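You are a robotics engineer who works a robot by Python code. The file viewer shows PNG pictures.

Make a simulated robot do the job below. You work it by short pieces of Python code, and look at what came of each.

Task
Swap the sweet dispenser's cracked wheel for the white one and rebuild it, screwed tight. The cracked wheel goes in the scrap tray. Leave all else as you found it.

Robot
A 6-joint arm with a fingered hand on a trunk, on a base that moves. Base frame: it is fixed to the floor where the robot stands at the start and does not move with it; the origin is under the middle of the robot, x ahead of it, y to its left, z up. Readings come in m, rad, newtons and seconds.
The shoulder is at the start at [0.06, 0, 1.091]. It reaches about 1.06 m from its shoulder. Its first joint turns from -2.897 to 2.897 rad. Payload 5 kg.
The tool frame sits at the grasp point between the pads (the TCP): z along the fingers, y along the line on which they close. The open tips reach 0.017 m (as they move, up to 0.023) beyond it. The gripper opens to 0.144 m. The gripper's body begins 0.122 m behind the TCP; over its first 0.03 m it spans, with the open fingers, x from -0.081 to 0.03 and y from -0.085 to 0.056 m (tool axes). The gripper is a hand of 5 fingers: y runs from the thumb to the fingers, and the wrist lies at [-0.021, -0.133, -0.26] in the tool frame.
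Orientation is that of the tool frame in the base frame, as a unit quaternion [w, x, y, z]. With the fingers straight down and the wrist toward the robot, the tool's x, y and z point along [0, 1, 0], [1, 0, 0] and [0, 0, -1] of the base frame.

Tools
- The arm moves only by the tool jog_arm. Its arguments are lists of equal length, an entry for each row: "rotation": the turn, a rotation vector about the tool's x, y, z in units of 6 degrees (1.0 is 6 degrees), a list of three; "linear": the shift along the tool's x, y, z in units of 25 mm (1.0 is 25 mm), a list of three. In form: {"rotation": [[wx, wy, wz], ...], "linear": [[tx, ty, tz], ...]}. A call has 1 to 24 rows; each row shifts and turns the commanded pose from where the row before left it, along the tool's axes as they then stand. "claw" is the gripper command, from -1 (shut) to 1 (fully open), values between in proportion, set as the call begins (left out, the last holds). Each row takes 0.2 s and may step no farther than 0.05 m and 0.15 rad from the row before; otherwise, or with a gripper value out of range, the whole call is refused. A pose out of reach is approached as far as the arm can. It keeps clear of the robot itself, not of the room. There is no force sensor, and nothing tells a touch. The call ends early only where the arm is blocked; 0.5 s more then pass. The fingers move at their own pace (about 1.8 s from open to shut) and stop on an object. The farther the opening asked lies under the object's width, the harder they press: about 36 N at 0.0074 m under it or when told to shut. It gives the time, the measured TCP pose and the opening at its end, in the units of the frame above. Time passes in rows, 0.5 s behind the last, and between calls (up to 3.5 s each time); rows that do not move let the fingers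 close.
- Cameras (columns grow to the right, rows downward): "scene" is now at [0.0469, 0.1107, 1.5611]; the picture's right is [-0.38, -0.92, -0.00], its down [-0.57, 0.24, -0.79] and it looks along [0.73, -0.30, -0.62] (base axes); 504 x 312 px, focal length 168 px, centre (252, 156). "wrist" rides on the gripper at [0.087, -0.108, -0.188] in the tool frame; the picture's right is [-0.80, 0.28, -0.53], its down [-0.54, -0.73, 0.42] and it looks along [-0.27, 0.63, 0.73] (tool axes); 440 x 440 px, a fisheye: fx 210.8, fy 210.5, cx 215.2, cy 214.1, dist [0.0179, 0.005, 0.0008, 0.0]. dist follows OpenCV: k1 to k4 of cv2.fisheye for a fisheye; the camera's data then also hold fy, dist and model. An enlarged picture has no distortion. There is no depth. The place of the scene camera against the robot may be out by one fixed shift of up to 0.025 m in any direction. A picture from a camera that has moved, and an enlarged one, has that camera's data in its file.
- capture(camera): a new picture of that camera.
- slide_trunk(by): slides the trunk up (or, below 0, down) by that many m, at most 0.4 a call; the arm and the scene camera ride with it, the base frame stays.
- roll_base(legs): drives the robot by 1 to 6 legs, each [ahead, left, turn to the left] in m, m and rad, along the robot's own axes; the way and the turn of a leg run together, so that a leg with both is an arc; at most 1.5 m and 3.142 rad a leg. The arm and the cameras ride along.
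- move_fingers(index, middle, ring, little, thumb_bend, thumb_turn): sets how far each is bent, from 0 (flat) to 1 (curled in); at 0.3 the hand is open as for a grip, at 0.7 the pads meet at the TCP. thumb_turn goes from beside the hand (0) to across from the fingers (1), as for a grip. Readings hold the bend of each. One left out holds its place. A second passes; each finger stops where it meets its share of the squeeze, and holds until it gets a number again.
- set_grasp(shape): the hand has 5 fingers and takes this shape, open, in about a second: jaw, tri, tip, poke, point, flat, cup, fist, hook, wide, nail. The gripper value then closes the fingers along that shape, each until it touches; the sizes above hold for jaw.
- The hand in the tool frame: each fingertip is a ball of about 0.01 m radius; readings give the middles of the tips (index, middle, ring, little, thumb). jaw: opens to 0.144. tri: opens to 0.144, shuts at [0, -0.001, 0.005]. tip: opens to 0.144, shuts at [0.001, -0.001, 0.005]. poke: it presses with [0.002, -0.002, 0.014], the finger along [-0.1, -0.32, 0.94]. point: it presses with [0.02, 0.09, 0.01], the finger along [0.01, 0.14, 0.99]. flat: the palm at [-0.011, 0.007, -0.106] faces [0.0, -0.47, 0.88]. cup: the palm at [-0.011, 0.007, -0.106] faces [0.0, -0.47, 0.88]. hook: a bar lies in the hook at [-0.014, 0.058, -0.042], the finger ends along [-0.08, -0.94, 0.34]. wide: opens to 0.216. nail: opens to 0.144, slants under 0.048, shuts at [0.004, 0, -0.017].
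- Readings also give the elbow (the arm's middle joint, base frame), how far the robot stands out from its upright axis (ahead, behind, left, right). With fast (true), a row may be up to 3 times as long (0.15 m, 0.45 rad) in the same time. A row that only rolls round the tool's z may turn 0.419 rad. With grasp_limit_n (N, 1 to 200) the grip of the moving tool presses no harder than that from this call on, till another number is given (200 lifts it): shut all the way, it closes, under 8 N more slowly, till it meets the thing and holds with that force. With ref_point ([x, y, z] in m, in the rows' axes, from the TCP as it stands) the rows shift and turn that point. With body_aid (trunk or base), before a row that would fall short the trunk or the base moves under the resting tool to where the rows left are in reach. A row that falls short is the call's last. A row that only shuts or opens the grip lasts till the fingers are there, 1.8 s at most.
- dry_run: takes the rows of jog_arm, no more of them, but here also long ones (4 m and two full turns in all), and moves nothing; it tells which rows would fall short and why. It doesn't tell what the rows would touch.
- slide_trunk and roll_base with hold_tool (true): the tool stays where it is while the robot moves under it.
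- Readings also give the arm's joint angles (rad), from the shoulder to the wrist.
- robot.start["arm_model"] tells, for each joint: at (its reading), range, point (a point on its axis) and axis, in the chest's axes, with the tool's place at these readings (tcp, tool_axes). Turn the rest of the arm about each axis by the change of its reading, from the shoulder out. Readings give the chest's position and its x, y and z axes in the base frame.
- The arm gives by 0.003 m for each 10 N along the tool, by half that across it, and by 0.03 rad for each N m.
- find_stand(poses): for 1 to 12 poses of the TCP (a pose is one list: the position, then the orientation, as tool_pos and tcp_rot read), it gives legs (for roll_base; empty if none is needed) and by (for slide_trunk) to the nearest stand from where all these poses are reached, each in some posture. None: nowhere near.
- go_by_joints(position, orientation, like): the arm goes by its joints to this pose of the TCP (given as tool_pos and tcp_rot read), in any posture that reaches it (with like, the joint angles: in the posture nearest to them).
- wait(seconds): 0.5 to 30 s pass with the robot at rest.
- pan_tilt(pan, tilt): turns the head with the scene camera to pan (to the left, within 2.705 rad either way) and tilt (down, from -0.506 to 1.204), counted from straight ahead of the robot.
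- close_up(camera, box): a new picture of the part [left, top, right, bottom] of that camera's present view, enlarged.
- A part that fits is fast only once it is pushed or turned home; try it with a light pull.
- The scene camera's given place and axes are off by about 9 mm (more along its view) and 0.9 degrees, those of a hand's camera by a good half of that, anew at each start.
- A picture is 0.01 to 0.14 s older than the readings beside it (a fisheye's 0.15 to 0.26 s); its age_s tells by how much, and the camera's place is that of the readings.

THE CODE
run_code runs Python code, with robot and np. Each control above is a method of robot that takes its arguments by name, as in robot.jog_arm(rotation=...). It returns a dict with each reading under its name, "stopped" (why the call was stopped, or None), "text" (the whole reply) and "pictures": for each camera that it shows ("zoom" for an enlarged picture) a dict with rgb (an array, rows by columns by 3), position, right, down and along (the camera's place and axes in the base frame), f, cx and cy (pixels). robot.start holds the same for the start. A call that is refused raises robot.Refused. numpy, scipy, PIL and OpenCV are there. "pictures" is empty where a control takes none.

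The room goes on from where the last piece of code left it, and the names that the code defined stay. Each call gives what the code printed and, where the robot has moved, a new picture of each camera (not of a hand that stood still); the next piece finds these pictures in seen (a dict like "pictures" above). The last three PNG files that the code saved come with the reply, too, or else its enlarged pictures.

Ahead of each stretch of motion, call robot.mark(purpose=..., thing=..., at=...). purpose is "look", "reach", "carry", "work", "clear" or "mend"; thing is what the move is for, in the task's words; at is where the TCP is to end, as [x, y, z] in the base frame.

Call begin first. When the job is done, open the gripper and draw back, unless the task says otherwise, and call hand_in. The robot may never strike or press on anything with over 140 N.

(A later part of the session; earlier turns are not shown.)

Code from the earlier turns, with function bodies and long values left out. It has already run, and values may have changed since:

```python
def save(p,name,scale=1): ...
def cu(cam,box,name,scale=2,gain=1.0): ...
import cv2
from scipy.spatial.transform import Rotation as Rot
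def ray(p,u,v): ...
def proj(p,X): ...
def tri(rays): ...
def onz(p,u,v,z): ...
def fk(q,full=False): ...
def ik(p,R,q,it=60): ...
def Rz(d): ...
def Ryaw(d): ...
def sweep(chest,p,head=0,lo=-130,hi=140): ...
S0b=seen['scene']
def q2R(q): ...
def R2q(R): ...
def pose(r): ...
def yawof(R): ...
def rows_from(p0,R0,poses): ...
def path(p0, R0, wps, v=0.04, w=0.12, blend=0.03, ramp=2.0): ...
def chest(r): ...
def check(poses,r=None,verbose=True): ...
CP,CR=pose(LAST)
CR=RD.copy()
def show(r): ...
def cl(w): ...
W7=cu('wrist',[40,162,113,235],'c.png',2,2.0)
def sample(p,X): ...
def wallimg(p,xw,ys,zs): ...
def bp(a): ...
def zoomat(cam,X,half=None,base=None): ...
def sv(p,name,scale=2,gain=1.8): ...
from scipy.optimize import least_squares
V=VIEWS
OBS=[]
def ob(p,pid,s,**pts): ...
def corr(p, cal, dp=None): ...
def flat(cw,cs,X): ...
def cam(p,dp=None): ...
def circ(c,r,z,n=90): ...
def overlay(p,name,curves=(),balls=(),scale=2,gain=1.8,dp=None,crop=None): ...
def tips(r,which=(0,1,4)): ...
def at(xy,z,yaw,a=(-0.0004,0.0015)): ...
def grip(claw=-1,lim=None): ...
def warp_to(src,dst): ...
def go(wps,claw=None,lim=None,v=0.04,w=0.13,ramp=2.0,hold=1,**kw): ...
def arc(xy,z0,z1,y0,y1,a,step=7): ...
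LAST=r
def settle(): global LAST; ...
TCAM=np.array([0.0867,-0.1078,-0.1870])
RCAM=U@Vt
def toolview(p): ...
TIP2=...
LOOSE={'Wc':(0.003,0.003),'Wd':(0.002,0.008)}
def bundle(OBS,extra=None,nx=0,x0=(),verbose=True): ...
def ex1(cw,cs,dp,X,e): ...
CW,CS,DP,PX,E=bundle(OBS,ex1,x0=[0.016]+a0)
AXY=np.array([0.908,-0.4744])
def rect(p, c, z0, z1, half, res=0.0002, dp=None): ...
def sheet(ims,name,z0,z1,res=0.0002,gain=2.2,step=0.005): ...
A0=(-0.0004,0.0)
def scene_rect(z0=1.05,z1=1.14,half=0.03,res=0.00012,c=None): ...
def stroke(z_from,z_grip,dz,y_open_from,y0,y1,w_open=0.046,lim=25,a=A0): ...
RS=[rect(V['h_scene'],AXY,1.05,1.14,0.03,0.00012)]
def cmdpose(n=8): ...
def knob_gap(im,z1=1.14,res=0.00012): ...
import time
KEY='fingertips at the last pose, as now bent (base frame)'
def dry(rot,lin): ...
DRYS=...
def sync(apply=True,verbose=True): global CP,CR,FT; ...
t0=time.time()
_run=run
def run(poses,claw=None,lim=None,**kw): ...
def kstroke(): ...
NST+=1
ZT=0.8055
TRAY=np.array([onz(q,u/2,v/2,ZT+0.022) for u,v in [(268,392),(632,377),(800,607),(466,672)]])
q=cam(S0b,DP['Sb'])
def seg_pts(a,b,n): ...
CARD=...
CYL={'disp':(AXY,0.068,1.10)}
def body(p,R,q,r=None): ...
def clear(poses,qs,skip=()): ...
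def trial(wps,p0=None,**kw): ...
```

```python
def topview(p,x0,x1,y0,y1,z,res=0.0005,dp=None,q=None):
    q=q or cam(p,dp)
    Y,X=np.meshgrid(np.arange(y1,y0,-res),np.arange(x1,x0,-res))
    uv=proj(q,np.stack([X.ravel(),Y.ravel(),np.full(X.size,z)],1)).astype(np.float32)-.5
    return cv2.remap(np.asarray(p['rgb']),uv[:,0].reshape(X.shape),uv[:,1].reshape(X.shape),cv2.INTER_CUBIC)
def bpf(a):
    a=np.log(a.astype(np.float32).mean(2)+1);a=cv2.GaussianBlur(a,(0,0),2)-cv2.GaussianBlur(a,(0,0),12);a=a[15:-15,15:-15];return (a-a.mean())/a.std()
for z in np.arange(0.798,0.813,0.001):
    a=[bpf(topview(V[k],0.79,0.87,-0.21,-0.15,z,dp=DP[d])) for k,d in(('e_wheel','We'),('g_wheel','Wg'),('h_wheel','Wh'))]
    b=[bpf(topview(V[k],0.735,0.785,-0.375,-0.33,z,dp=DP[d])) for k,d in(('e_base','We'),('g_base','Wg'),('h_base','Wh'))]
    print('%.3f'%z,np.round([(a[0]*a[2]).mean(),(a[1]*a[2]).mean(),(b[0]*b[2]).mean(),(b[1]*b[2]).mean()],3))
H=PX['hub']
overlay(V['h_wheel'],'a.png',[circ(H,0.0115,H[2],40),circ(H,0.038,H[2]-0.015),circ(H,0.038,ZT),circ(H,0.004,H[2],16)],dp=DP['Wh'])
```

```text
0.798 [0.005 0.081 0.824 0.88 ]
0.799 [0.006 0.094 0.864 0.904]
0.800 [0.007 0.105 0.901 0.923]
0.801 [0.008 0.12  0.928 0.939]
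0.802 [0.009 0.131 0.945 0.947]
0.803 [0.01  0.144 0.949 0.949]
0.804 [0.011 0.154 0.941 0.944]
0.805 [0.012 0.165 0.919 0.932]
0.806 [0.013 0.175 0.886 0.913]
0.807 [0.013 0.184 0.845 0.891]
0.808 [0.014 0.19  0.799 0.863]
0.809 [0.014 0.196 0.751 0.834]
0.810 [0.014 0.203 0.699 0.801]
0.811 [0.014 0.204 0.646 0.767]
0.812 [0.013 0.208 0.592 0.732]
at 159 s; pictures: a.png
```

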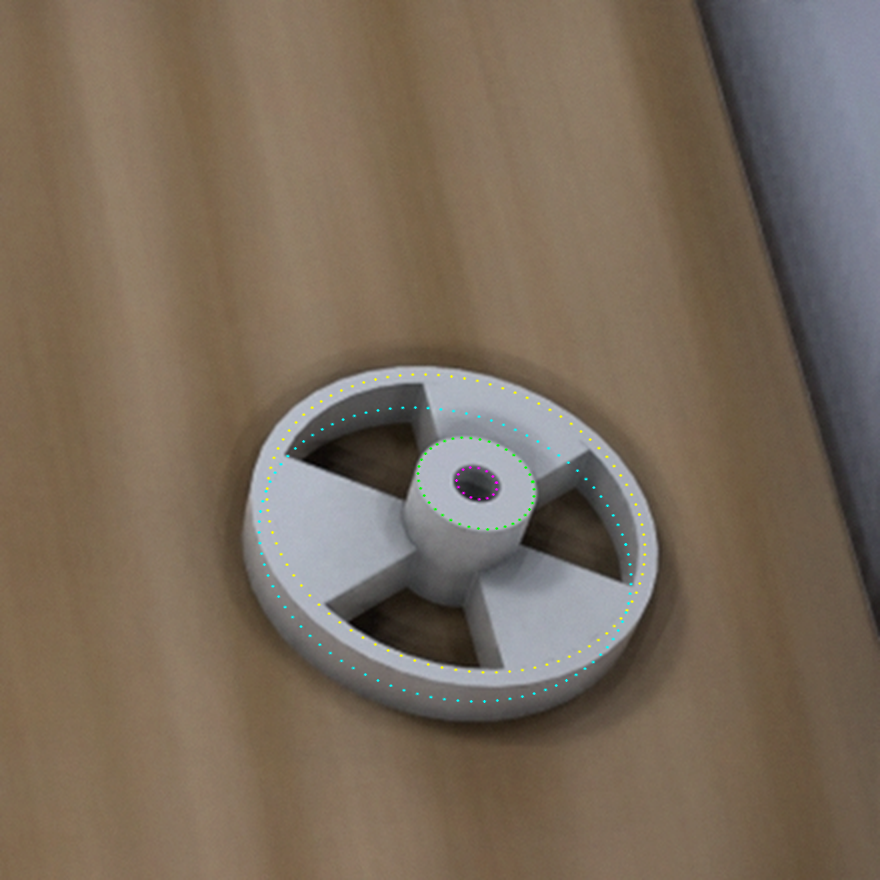

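```python
ZT=0.8035
def centre(ft=None,rf=0.0,dr=0.001):
    # middle of a round thing held by index, middle and thumb (tool x,y) and the tips' distance from it
    ft=FT if ft is None else ft
    P=np.array([ft[0][:2],ft[1][:2],ft[4][:2]])
    s=least_squares(lambda x:np.linalg.norm(P-x[:2],axis=1)-x[2]-np.array([0,0,dr]),[0,0,0.02]);return s.x
print('knob in hand',centre(),FT[[0,1,4]])
PK=np.array([0.855,-0.295]);YK=-35
ck=centre()[:2]
wps=[(CP+[0,0,0.012],CR,0.012),(CP+[0,0,0.035],CR,0.03),at([0.87,-0.34],1.15,0,ck),at(PK,1.03,YK,ck),(*at(PK,0.842,YK,ck),0.045),(*at(PK,0.8253,YK,ck),0.008)]
print(trial(wps,v=0.045,w=0.14))
```

```text
knob in hand [-0.0015  0.0009  0.0231] [[ 0.013   0.0189  0.0051]
 [-0.0131  0.0209  0.0051]
 [-0.0001 -0.0231  0.0041]]
('rows 20 dq 0.34 err 0.0000 j6 0.55', {'card': 0.059, 'wall': 0.025, 'disp': 0.036}, array([-0.2 ,  0.74,  0.  ,  1.77, -1.41,  0.55,  1.8 ]))
at 159 s; pictures: none, as the robot has not moved
```

```python
robot.mark(purpose='carry',thing="top knob, to the table",at=[*PK,0.825])
r=go(wps,v=0.045,w=0.13,hold=0)
W=settle();print(centre(),FT[[0,1,4]])
V['k_park']=zoomat('wrist',[*PK,0.82],36,W)
overlay(V['k_park'],'a.png',[circ(PK,0.0154,ZT+0.023,40),circ(PK,0.0085,ZT,30)],gain=2.5)
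p=zoomat('scene',[*PK,0.85]);sv(p,'b.png')
```

```text
rows 20 max dq 0.33 err 0.0000 min|j6| 0.55 end q [-0.2016  0.7409  0.      1.7714 -1.4141  0.5487  1.7989]
t 163.6 pos [ 0.8533 -0.2944  0.8251] yaw -35.0 tilt 0.16 w 0.0219 err mm [-1.8 -1.2 -0.2] rot err deg [-0.15  0.05  0.03] stopped None
  sync: shift mm [ 0.13  0.14 -0.03] turn deg [ 0.01 -0.04  0.02] rms 0.27 ->  [ 0.8552 -0.2931  0.8253] yaw -34.98 reading-start mm [-1.9 -1.3 -0.2]
[-0.0018  0.0008  0.0229] [[ 0.0131  0.0181  0.005 ]
 [-0.012   0.0212  0.004 ]
 [-0.     -0.023   0.0042]]
at 164 s; pictures: scene, wrist, a.png, b.png
```

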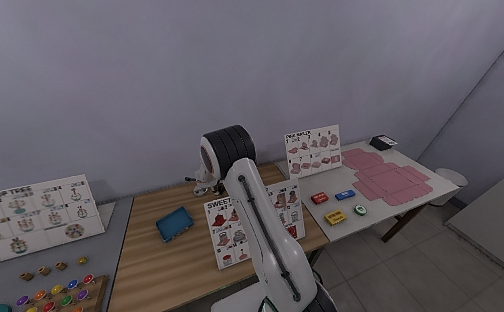

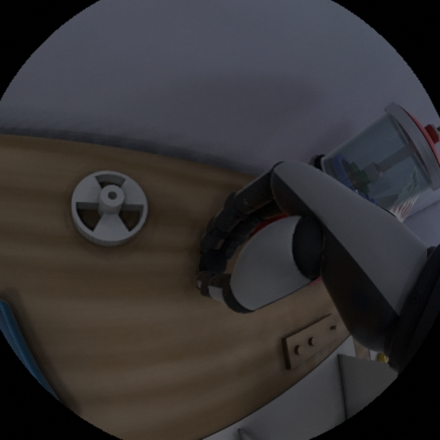

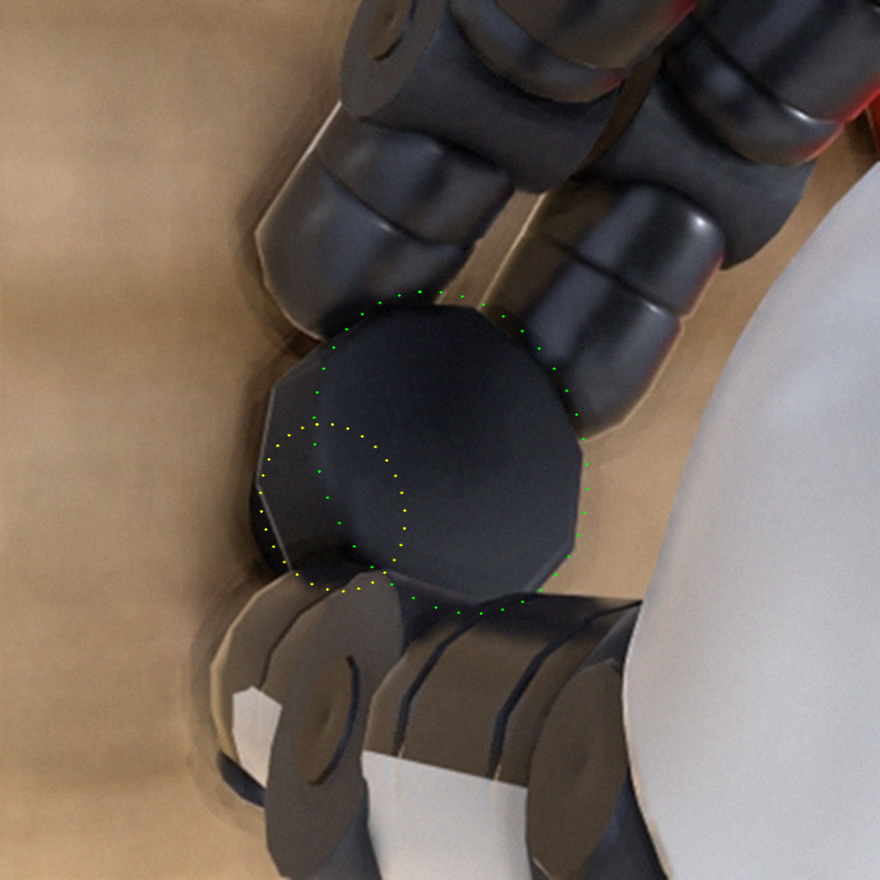

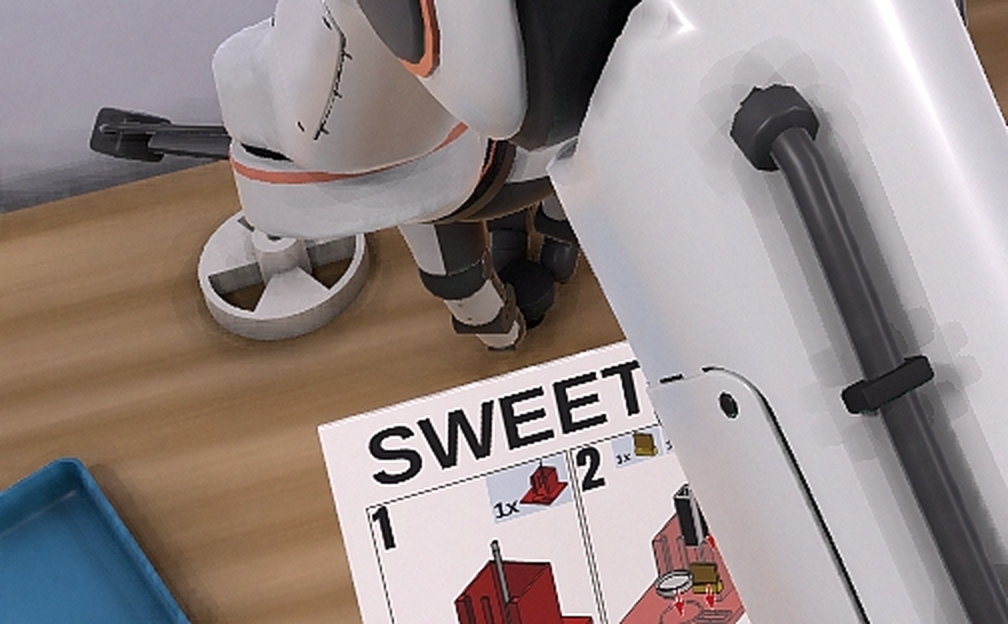

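```python
V['k_wheel']=zoomat('wrist',[0.926,-0.19,0.82],45,W);overlay(V['k_wheel'],'a.png',[circ(H,0.012,H[2],40),circ(H,0.041,H[2]-0.016),circ(H,0.041,ZT),circ(H,0.0045,H[2],16)])
V['k_block']=zoomat('wrist',[0.70,-0.45,0.815],36,W);overlay(V['k_block'],'b.png',[np.array([PX[k] for k in PX])],gain=2.5)
V['k_disp']=zoomat('wrist',[*AXY,1.01],55,W);sv(V['k_disp'],'c.png',2,2.5)
robot.mark(purpose='clear',thing="top knob",at=[*PK,0.86])
r=grip(cl(0.05))
V['k_rel']=zoomat('wrist',[*PK,0.82],36);KNOB_POSE=(CP.copy(),CR.copy())
overlay(V['k_rel'],'b.png',[circ(PK,0.0154,ZT+0.023,40),circ(PK,0.0085,ZT,30)],gain=2.5)
```

```text
t 165.8 pos [ 0.8532 -0.2945  0.8251] yaw -35.0 tilt 0.16 w 0.0486 err mm [-2.  -1.4 -0.2] rot err deg [-0.16  0.09  0.01] stopped None
  sync: shift mm [-0.03 -0.12  0.01] turn deg [-0.    0.    0.01] rms 0.28 ->  [ 0.8552 -0.2932  0.8253] yaw -34.98 reading-start mm [-2.  -1.3 -0.2]
at 166 s; pictures: scene, wrist, a.png, c.png, b.png
```

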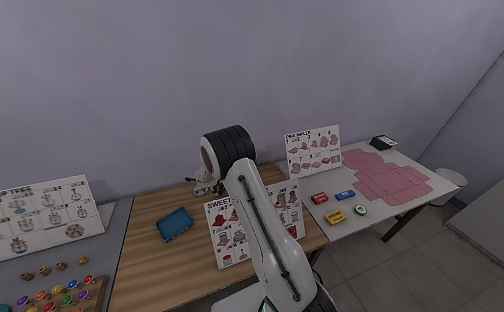

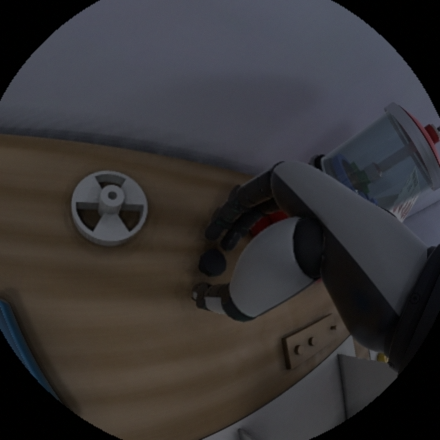

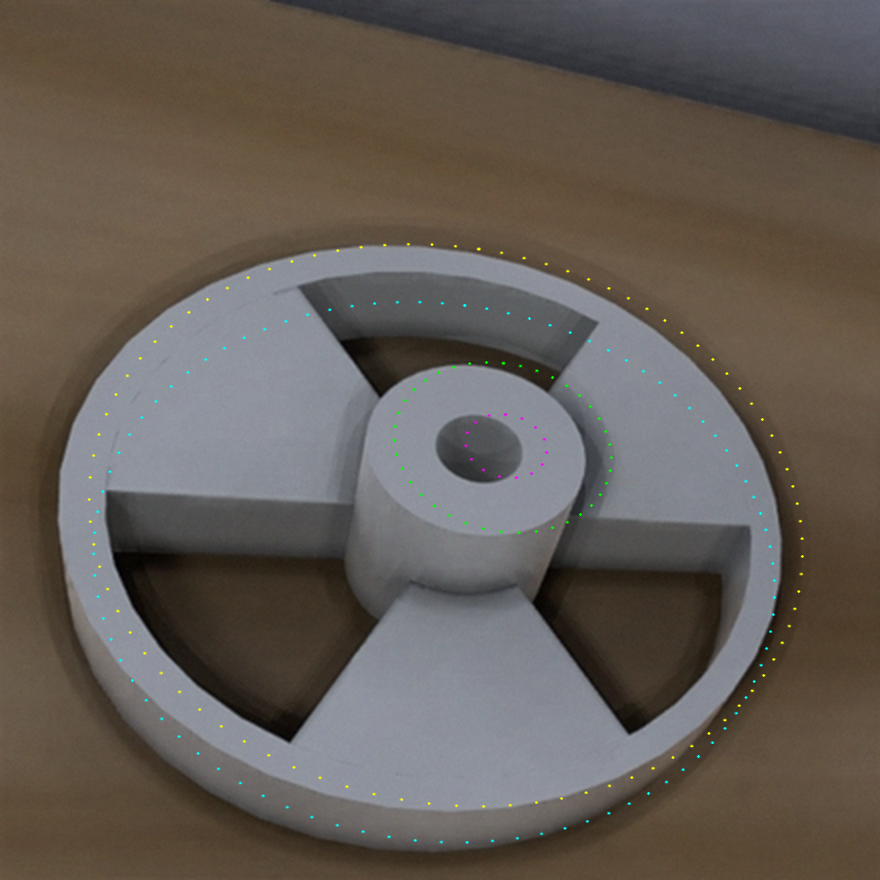

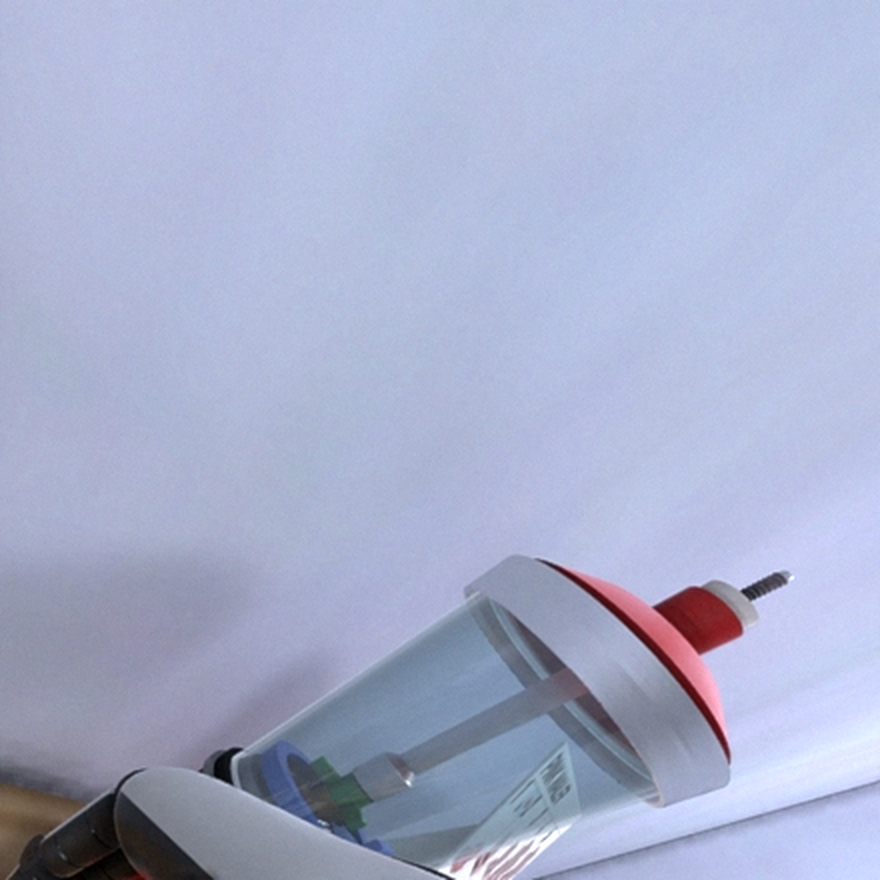

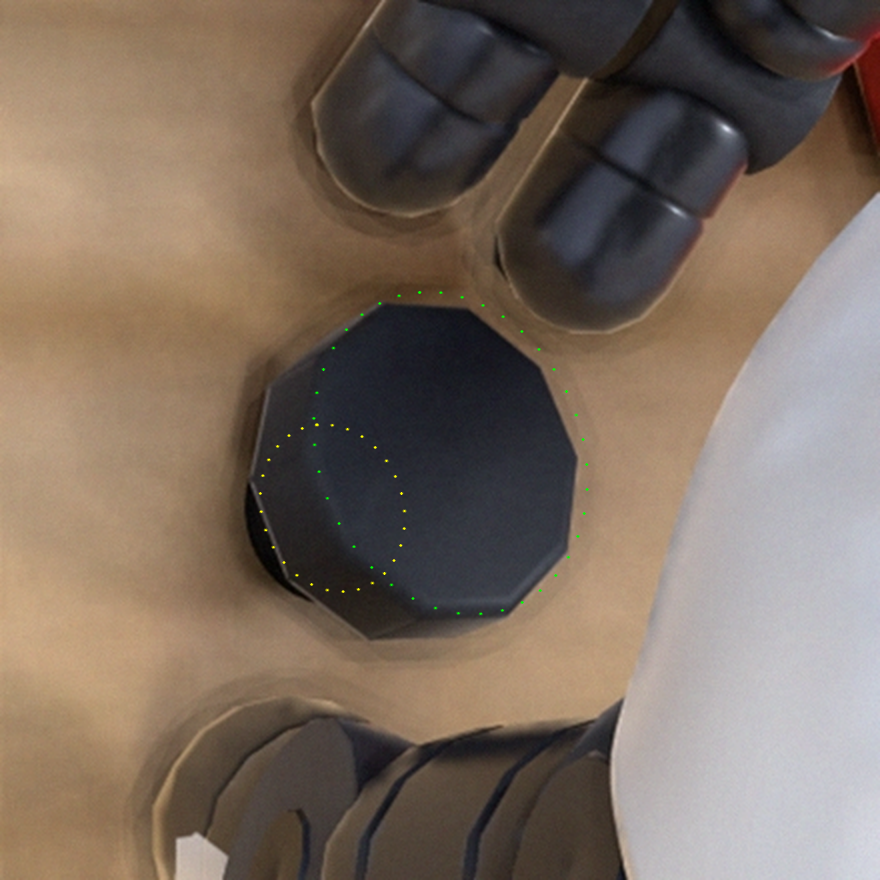

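```python
def fixview(p):
    p['raw']=(p['position'],p['right'],p['down'],p['along'])
    p['position']=p['CP']+p['CR']@TCAM;p['right'],p['down'],p['along']=(p['CR']@RCAM).T
    return p
for k in('k_wheel','k_block','k_disp','k_park','k_rel'): fixview(V[k])
_zoomat=zoomat
def zoomat(cam_,X,half=None,base=None):
    p=_zoomat(cam_,X,half,base)
    return fixview(p) if cam_=='wrist' else p
overlay(V['k_block'],'a.png',[np.array([PX[k] for k in PX])],gain=2.5)
sheet([rect(V['k_disp'],AXY,0.93,1.13,0.075,0.0002)],'b.png',0.93,1.13,0.0002)
```

```text
at 166 s; pictures: a.png, b.png
```

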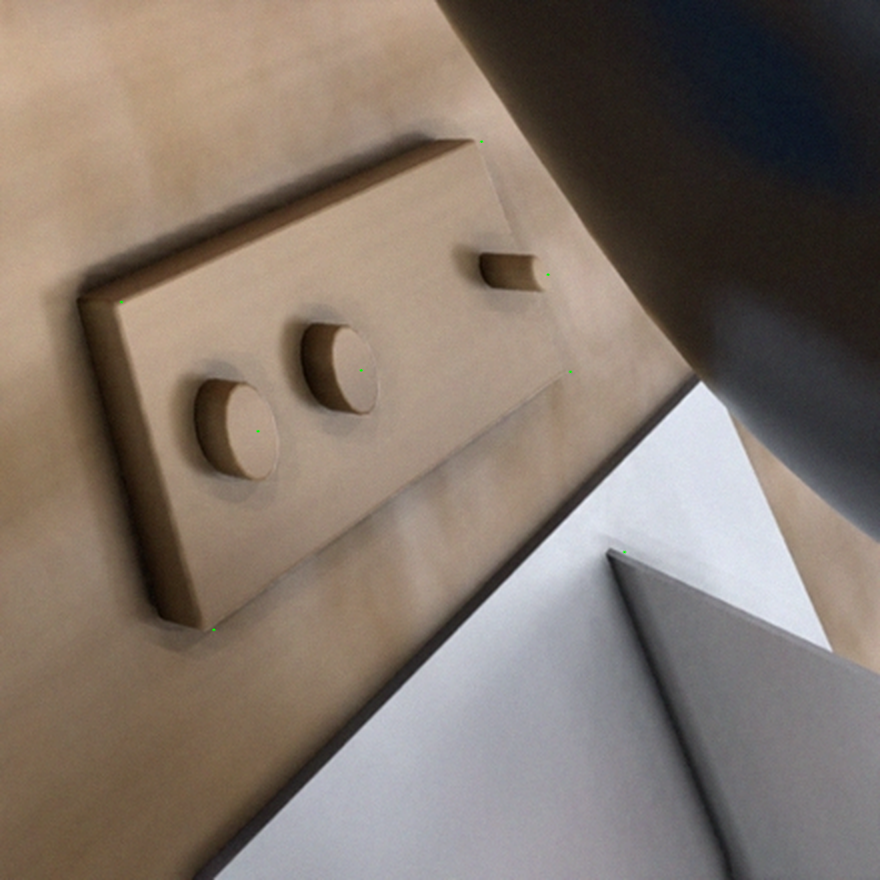

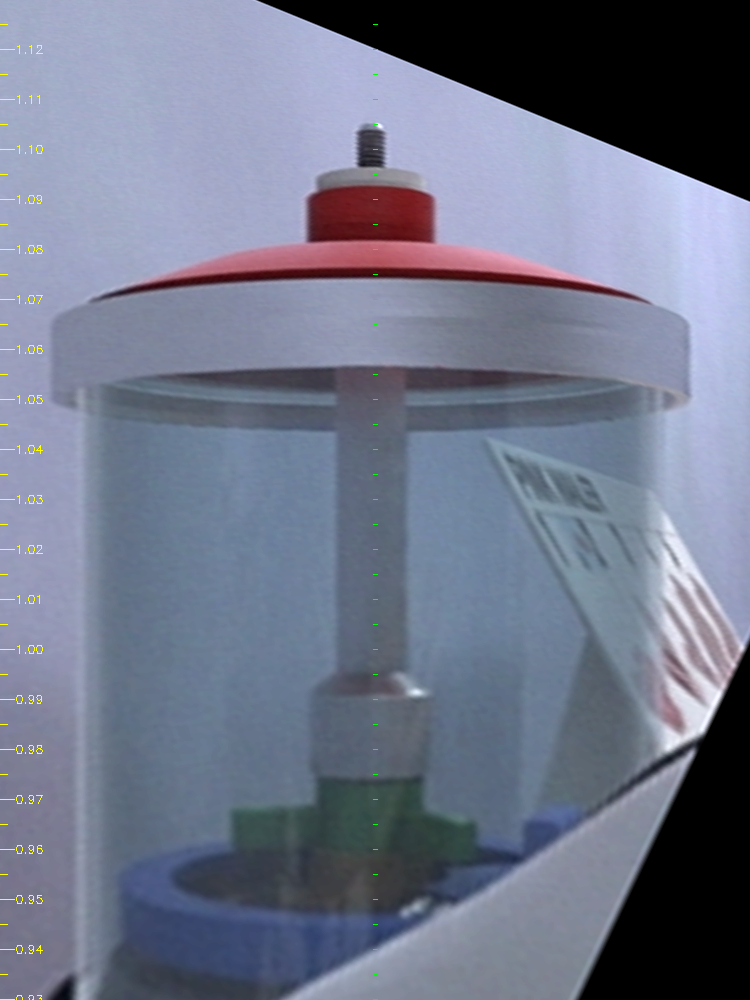

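```python
ob(V['k_block'],'Wk',2,c1=(118,302),c2=(473,140),c4=(206,630),p1=(252,431),p2=(354,369),p3=(539,273),rib=(609,552))
ob(V['k_wheel'],'Wk',2,hub=(479,449),w1=(300,286),w2=(599,322),w3=(750,527),w4=(630,734),w5=(290,743),w6=(106,491))
ob(V['h_wheel'],'Wh',2,w1=(589,448),w2=(634,585),w3=(504,668),w4=(326,604),w5=(286,455),w6=(423,383))
ob(V['e_wheel'],'We',2,w1=(471,346),w2=(605,210),w3=(726,197),w4=(735,304),w5=(615,448),w6=(470,478))
ob(V['g_wheel'],'Wg',2,w1=(330,152),w2=(462,84),w3=(546,119),w4=(507,218),w5=(369,304),w6=(269,269))
ob(W7,'Wc',2,w1=(523,372),w2=(619,428),w3=(604,514),w4=(490,547),w5=(383,488),w6=(403,400))
LOOSE['Wk']=(0.0004,0.0015)
TIP2+= [(V['k_rel'],FT[0].copy(),403/2,131/2),(V['k_rel'],FT[1].copy(),590/2,245/2)]
def ex2(cw,cs,dp,X,e):
    res=ex1(cw,cs,dp,X,e)
    res+=[(X['w1'][2]-X['w%d'%i][2])/0.0003 for i in range(2,7)]
    res+=list((proj(corr(V['k_disp'],cw,dp['Wk']),np.r_[X['knob'][:2],e[4]])[0]-np.array([793,575])/2)/0.8)
    return res
CW,CS,DP,PX,E=bundle(OBS,ex2,x0=list(E)+[1.105])
```

```text
cw [ 0.0025 -0.0039  0.0002  0.0043 -0.0051 -0.0014] [0.0005 0.0006 0.0012 0.0014 0.0012 0.0015]
cs [ 0.0026  0.0214  0.0046 -0.0035 -0.0093 -0.0066] [0.0028 0.0025 0.0024 0.0024 0.0026 0.0026]
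rms px 0.4602305140827721 tips [ 1.0225 -1.7068 -0.2614 -1.9066  0.5655 -1.9031 -0.7245 -0.5991  1.0073 -3.2312 -4.0636  0.7277] extra [ 0.0154 -0.6558 -0.6682  1.2115  1.1046]
bBL [ 0.9709 -0.3943  0.8131] [0.0006 0.0007 0.0012]
bBR [ 0.9664 -0.5595  0.8131] [0.0014 0.0009 0.0013]
bFL [ 0.7973 -0.386   0.8132] [0.0006 0.0007 0.0012]
bFR [ 0.7891 -0.5523  0.8132] [0.0007 0.0007 0.0013]
c1 [ 0.732  -0.3935  0.8107] [0.0006 0.0007 0.0012]
c2 [ 0.7205 -0.5414  0.8103] [0.0007 0.0007 0.0012]
c3 [ 0.6722 -0.5378  0.8106] [0.0007 0.0007 0.0012]
c4 [ 0.6831 -0.3902  0.8106] [0.0007 0.0007 0.0011]
cTL [ 0.6176 -0.2012  1.0637] [0.0019 0.0009 0.0018]
hub [ 0.9263 -0.189   0.8325] [0.0007 0.0008 0.0011]
knob [ 0.9081 -0.4747  1.1167] [0.0005 0.0007 0.0011]
p1 [ 0.706  -0.411   0.8176] [0.0007 0.0007 0.0012]
p2 [ 0.7032 -0.4486  0.8174] [0.0007 0.0007 0.0012]
p3 [ 0.6975 -0.5231  0.8222] [0.0007 0.0007 0.0013]
rib [ 0.6363 -0.537   0.8044] [0.0008 0.0008 0.0013]
w1 [ 0.9579 -0.171   0.8167] [0.0008 0.0008 0.0011]
w2 [ 0.9582 -0.2072  0.8168] [0.0007 0.0008 0.0011]
w3 [ 0.9261 -0.2258  0.8167] [0.0007 0.0008 0.0011]
w4 [ 0.8948 -0.2078  0.8166] [0.0007 0.0008 0.0011]
w5 [ 0.8946 -0.1709  0.8166] [0.0007 0.0008 0.0011]
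w6 [ 0.9262 -0.1526  0.8165] [0.0008 0.0008 0.0011]
Sa [ 0.1803 -0.0669 -0.052   0.2139 -0.2956 -0.2888]
Sb [-0.2016  0.07    0.0091 -0.1736  0.3634  0.5446]
Wa [-0.1224  0.1321  0.115   0.4108  0.9655  0.4627]
Wb [ 0.1109  0.1122  0.368   2.0512 -1.445  -0.2603]
Wc [-0.2106 -0.9925 -3.2049 -0.3835 -2.6024  1.418 ]
Wd [-5.2563  0.1675  1.5837  3.7938 -1.9662 15.9627]
We [ 0.4967  0.148   0.8141 -0.1146  0.89   -0.387 ]
Wg [-0.0806  0.8177 -0.2995  2.2124 -0.2994 -0.4276]
Wh [ 0.4112 -0.3116 -0.6697 -1.0311 -0.7611  0.5908]
Wk [-0.0454 -0.2834 -0.0994 -2.0273  1.1074 -1.3067]
Wa bBR [-0.6158  1.5339]
Wb bBR [ 0.6494 -1.7675]
Wb bFR [-2.4432  0.8161]
Wc bFR [ 1.7918 -0.0082]
at 166 s; pictures: none, as the robot has not moved
```

```python
AXY=np.array([0.9081,-0.4744]);ZT=0.803
YL=-20;AC=(-0.0004,0.0018)
wps=[(CP+[0,0,0.03],CR,0.025),at([0.86,-0.31],1.06,-30,AC),at([0.88,-0.38],1.145,-25,AC),at(AXY,1.145,YL,AC),(*at(AXY,1.11,YL,AC),0.025),(*at(AXY,1.0935,YL,AC),0.012)]
print(trial(wps,v=0.045))
robot.mark(purpose='reach',thing="lid with its washer",at=[*AXY,1.0935])
r=go(wps,v=0.045,hold=0)
W=settle()
V['l_open']=zoomat('wrist',[*AXY,1.09],36,W)
overlay(V['l_open'],'a.png',[circ(AXY,0.003,1.1035,16),circ(AXY,0.011,1.0935,40),circ(AXY,0.0127,1.0905,40)],[(CP+CR@FT[i],0.0087) for i in(0,1,4)],gain=2.2)
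p,im=scene_rect(1.05,1.14,0.05);sheet([im],'b.png',1.05,1.14,0.00012)
```

```text
('rows 15 dq 0.18 err 0.0000 j6 0.55', {'card': 0.064, 'wall': 0.07, 'disp': 0.024}, array([ 0.18,  0.43,  0.  ,  1.51, -0.35,  0.66,  0.12]))
rows 15 max dq 0.18 err 0.0000 min|j6| 0.55 end q [ 0.1842  0.4285  0.      1.5125 -0.35    0.6583  0.1155]
t 169.3 pos [ 0.9083 -0.4759  1.0916] yaw -20.0 tilt 0.16 w 0.0486 err mm [ 1.8 -2.5 -1.9] rot err deg [-0.16  0.03  0.05] stopped None
  sync: shift mm [ 0.12  0.09 -0.22] turn deg [-0.03  0.02 -0.02] rms 0.25 ->  [ 0.9067 -0.4733  1.0933] yaw -20.02 reading-start mm [ 1.6 -2.6 -1.7]
at 170 s; pictures: scene, wrist, a.png, b.png
```

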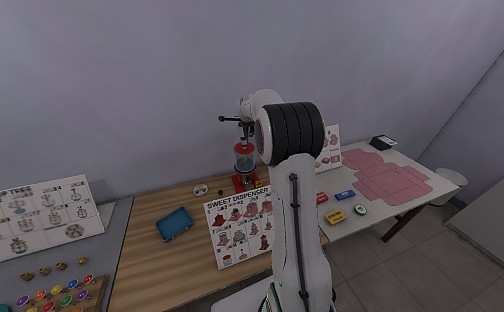

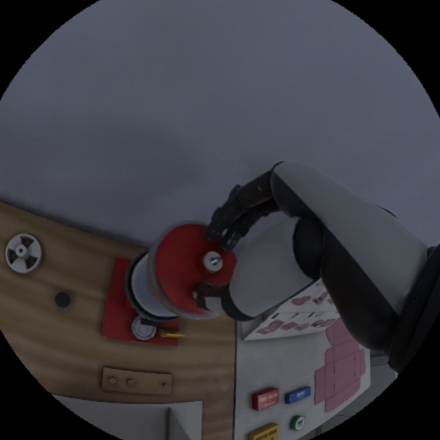

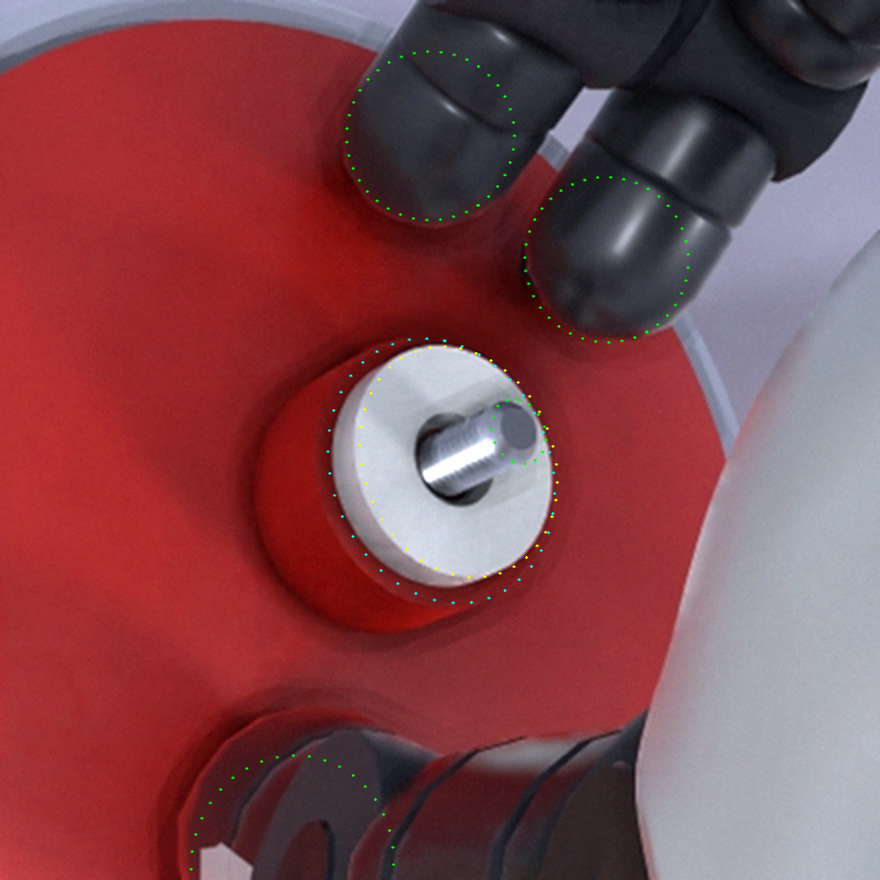

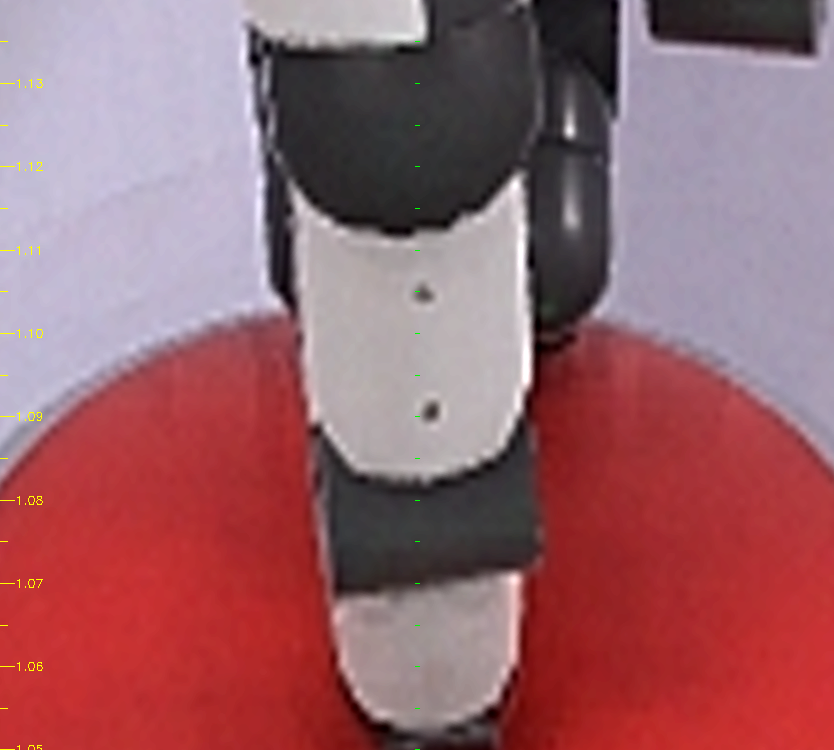

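```python
p1=(CP+[0,0,-0.0008],CR.copy())
r=run([p1,p1],claw=-1,lim=10)
print(centre(),FT[[0,1,4]])
V['l_shut']=zoomat('wrist',[*AXY,1.09],36)
overlay(V['l_shut'],'a.png',[circ(AXY,0.003,1.1035,16),circ(AXY,0.011,1.0935,40)],gain=2.2)
```

```text
t 171.1 pos [ 0.9077 -0.4757  1.0932] yaw -20.0 tilt 0.11 w 0.0171 err mm [ 1.  -2.4  0.7] rot err deg [-0.04  0.08  0.07] stopped None
  sync: shift mm [-0.07 -0.11  0.  ] turn deg [ 0.03 -0.03 -0.01] rms 0.25 ->  [ 0.9066 -0.4734  1.0925] yaw -20.03 reading-start mm [ 1.1 -2.3  0.7]
[0.0009 0.0005 0.0217] [[ 0.012   0.0191  0.0061]
 [-0.012   0.0179  0.0061]
 [ 0.     -0.0222  0.0049]]
at 171 s; pictures: scene, wrist, a.png
```

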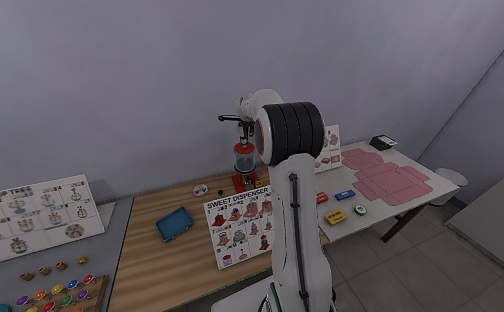

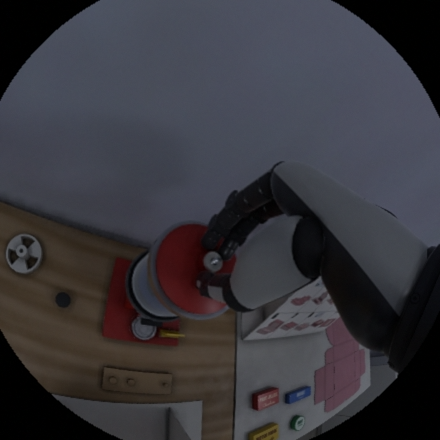

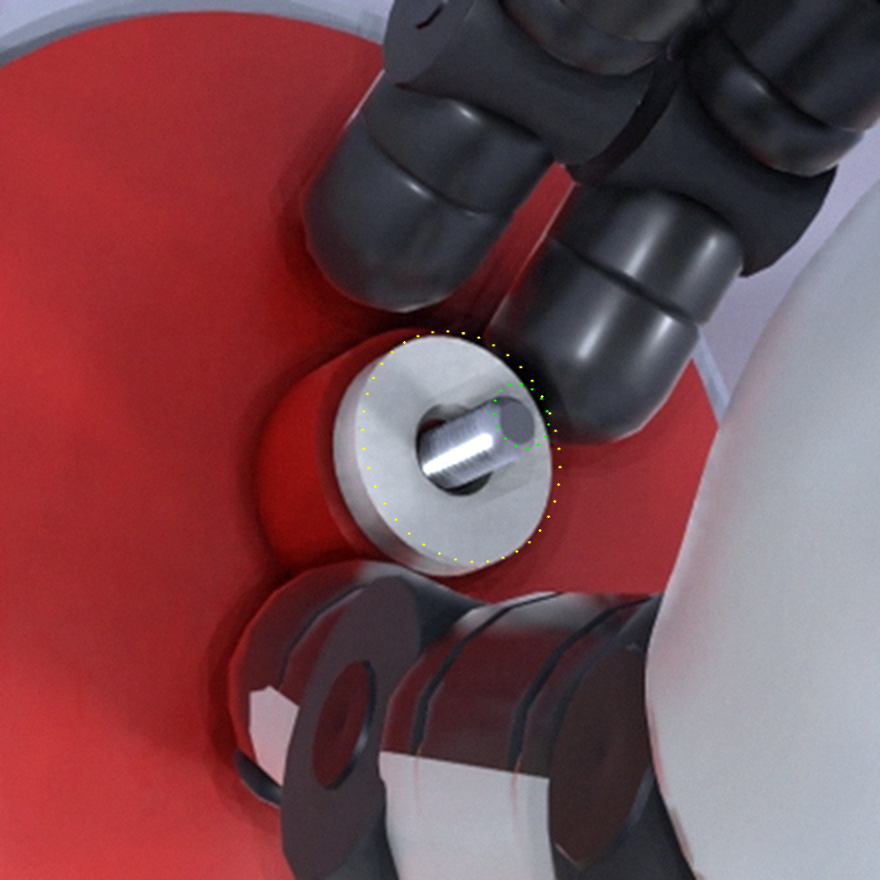

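```python
W=settle();sync();print(centre(),FT[[0,1,4]],LAST['width'])
V['l_shut']=zoomat('wrist',[*AXY,1.09],36,W)
overlay(V['l_shut'],'a.png',[circ(AXY,0.003,1.1035,16),circ(AXY,0.011,1.0935,40)],[(CP+CR@FT[i],0.0087) for i in(0,1,4)],gain=2.2)
```

```text
sync: shift mm [ 0.15  0.17 -0.05] turn deg [0.01 0.   0.02] rms 0.26 ->  [ 0.9068 -0.4733  1.0924] yaw -20.01 reading-start mm [ 0.5 -1.1  2.6]
[-0.      0.0017  0.0178] [[ 0.012   0.0149  0.0051]
 [-0.013   0.0139  0.0051]
 [ 0.001  -0.0171  0.0041]] 0.0139
at 172 s; pictures: scene, wrist, a.png
```

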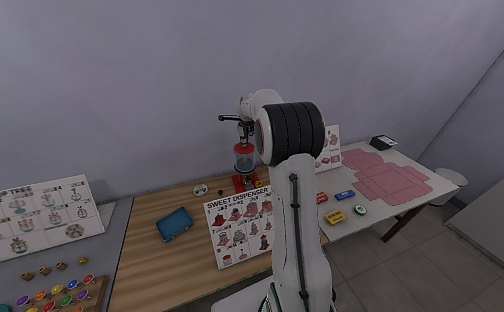

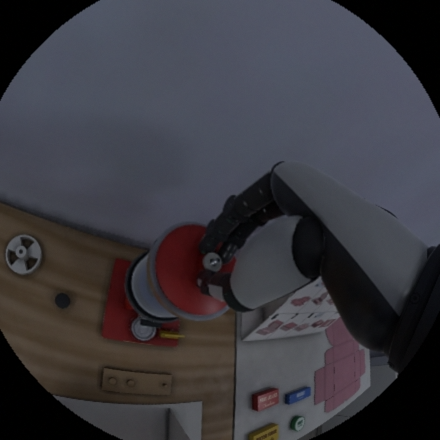

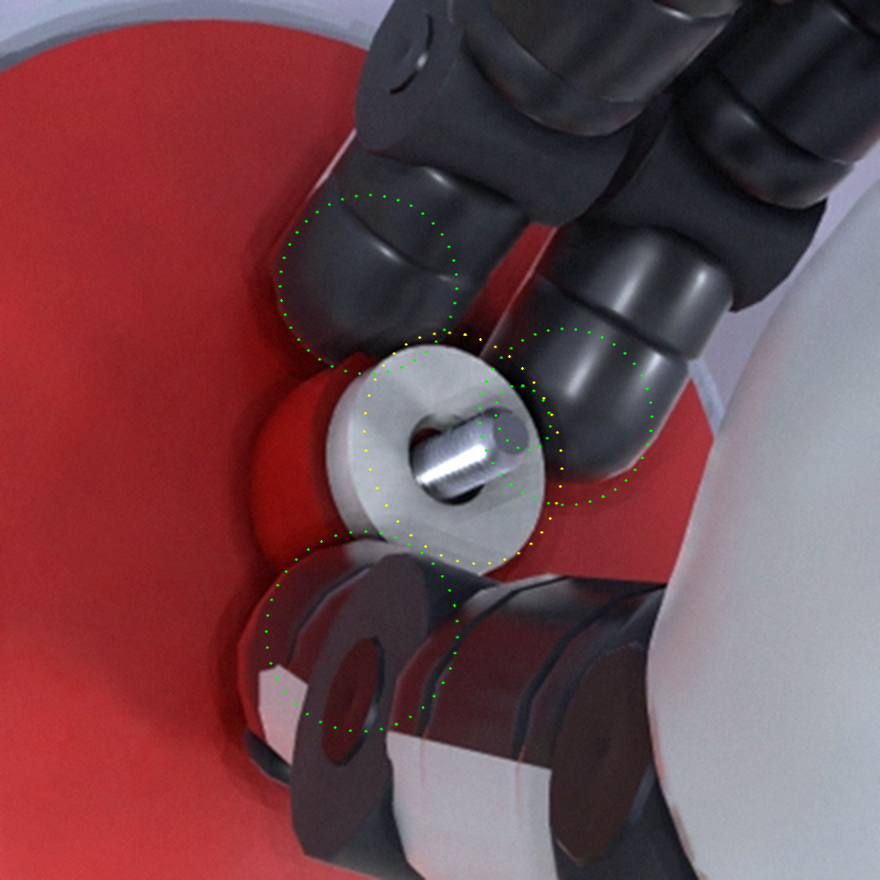

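```python
print(LAST['fingertips'],LAST['bend'])
W=settle();sync();print(centre(),FT[[0,1,4]],LAST['width'],LAST['fingertips'],LAST['bend'])
V['l_shut2']=zoomat('wrist',[*AXY,1.09],36,W)
overlay(V['l_shut2'],'a.png',[circ(AXY,0.003,1.1035,16),circ(AXY,0.011,1.0935,40)],[(CP+CR@FT[i],0.0087) for i in(0,1,4)],gain=2.2)
p,im=scene_rect(1.05,1.14,0.05);sheet([im],'b.png',1.05,1.14,0.00012)
```

```text
[[0.0129, 0.0171, 0.0057], [-0.0117, 0.0156, 0.0062], [-0.0354, -0.0099, -0.0804], [-0.0524, -0.0111, -0.089], [0.0004, -0.0197, 0.0037]] [0.66, 0.67, 0.96, 0.97, 0.66, 1.0]
  sync: shift mm [-0.    0.03  0.01] turn deg [-0.    0.    0.01] rms 0.25 ->  [ 0.9067 -0.4732  1.0924] yaw -20.00 reading-start mm [ 0.8 -1.3  2.4]
[0.     0.0017 0.0178] [[ 0.012   0.0149  0.0051]
 [-0.013   0.014   0.0051]
 [ 0.001  -0.0171  0.0041]] 0.0136 [[0.0117, 0.0151, 0.0052], [-0.0132, 0.0135, 0.0047], [-0.0348, -0.0087, -0.0878], [-0.051, -0.0092, -0.0952], [0.0015, -0.0171, 0.0039]] [0.68, 0.68, 1.0, 1.0, 0.66, 1.0]
at 172 s; pictures: scene, wrist, a.png, b.png
```

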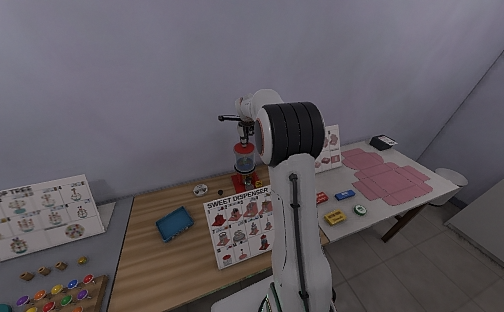

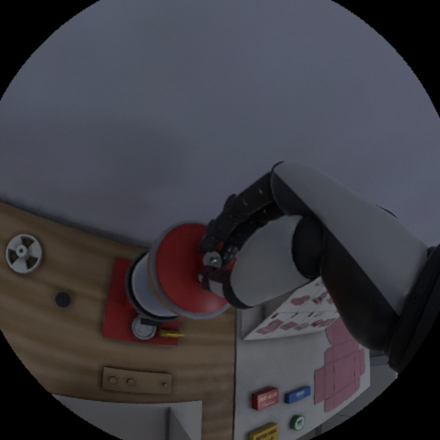

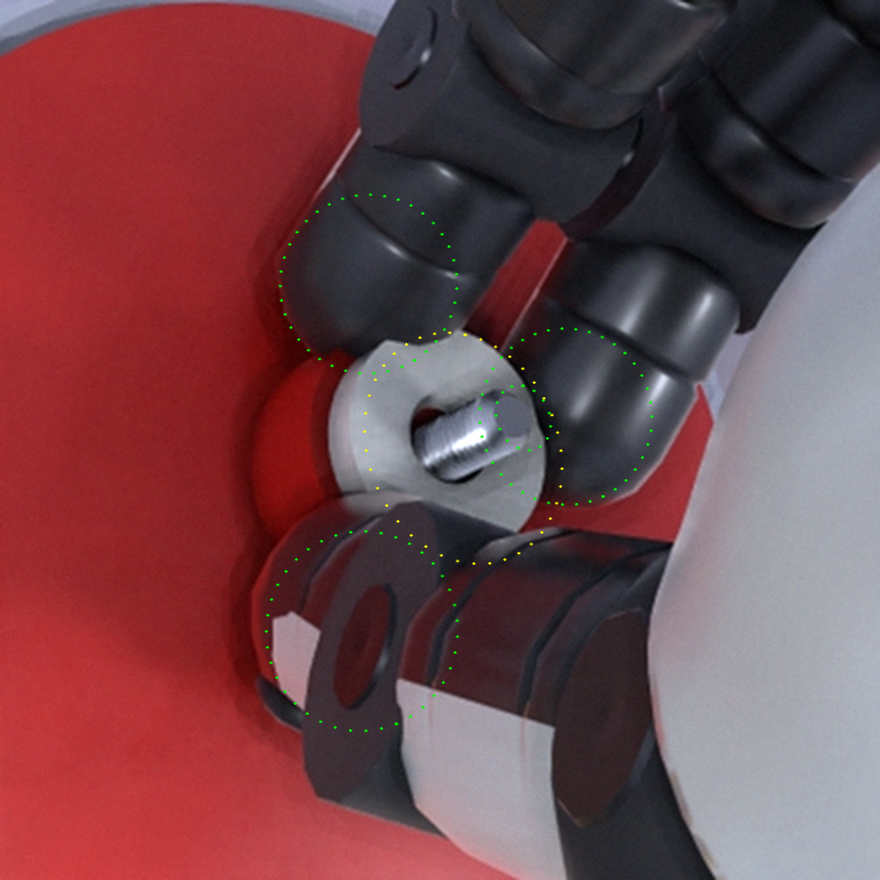

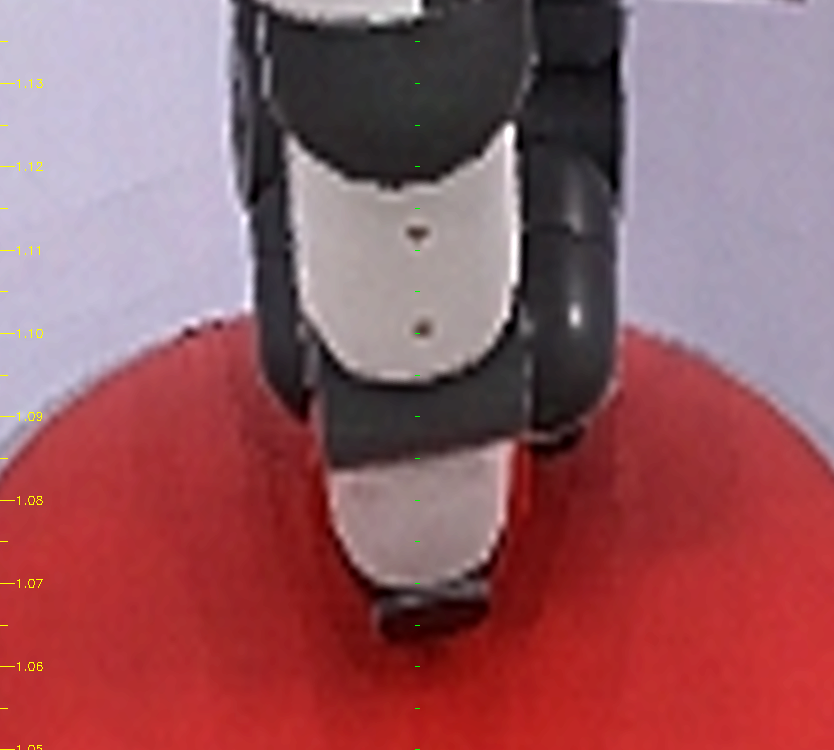

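```python
robot.mark(purpose='carry',thing="lid with its washer, to the table",at=[0.92,-0.055,0.835])
LID_PICK=(CP.copy(),CR.copy(),centre())
r=go([(CP+[0,0,0.008],CR)],v=0.004,hold=0)
W=settle();print(centre(),FT[[0,1,4]],LAST['width'])
V['l_up']=zoomat('wrist',[*AXY,1.09],55,W)
overlay(V['l_up'],'a.png',[circ(AXY,0.003,1.1035,16),circ(AXY,0.0625,1.062,80)],gain=2.2)
p,im=scene_rect(1.0,1.12,0.075,0.0002);sheet([im],'b.png',1.0,1.12,0.0002)
```

```text
rows 3 max dq 0.01 err 0.0000 min|j6| 0.66 end q [ 0.1833  0.4266  0.      1.5001 -0.3526  0.6754  0.1082]
t 173.3 pos [ 0.9085 -0.4741  1.0991] yaw -20.0 tilt 0.26 w 0.0131 err mm [ 1.8 -0.9 -1.3] rot err deg [-0.04  0.26  0.05] stopped None
  sync: shift mm [-0.09 -0.09 -0.01] turn deg [ 0.    0.   -0.02] rms 0.26 ->  [ 0.9067 -0.4733  1.1004] yaw -20.02 reading-start mm [ 1.8 -0.8 -1.3]
[-0.0005  0.0021  0.0172] [[ 0.012   0.0139  0.0051]
 [-0.013   0.0139  0.0051]
 [ 0.0001 -0.016   0.0031]] 0.013
at 174 s; pictures: scene, wrist, a.png, b.png
```

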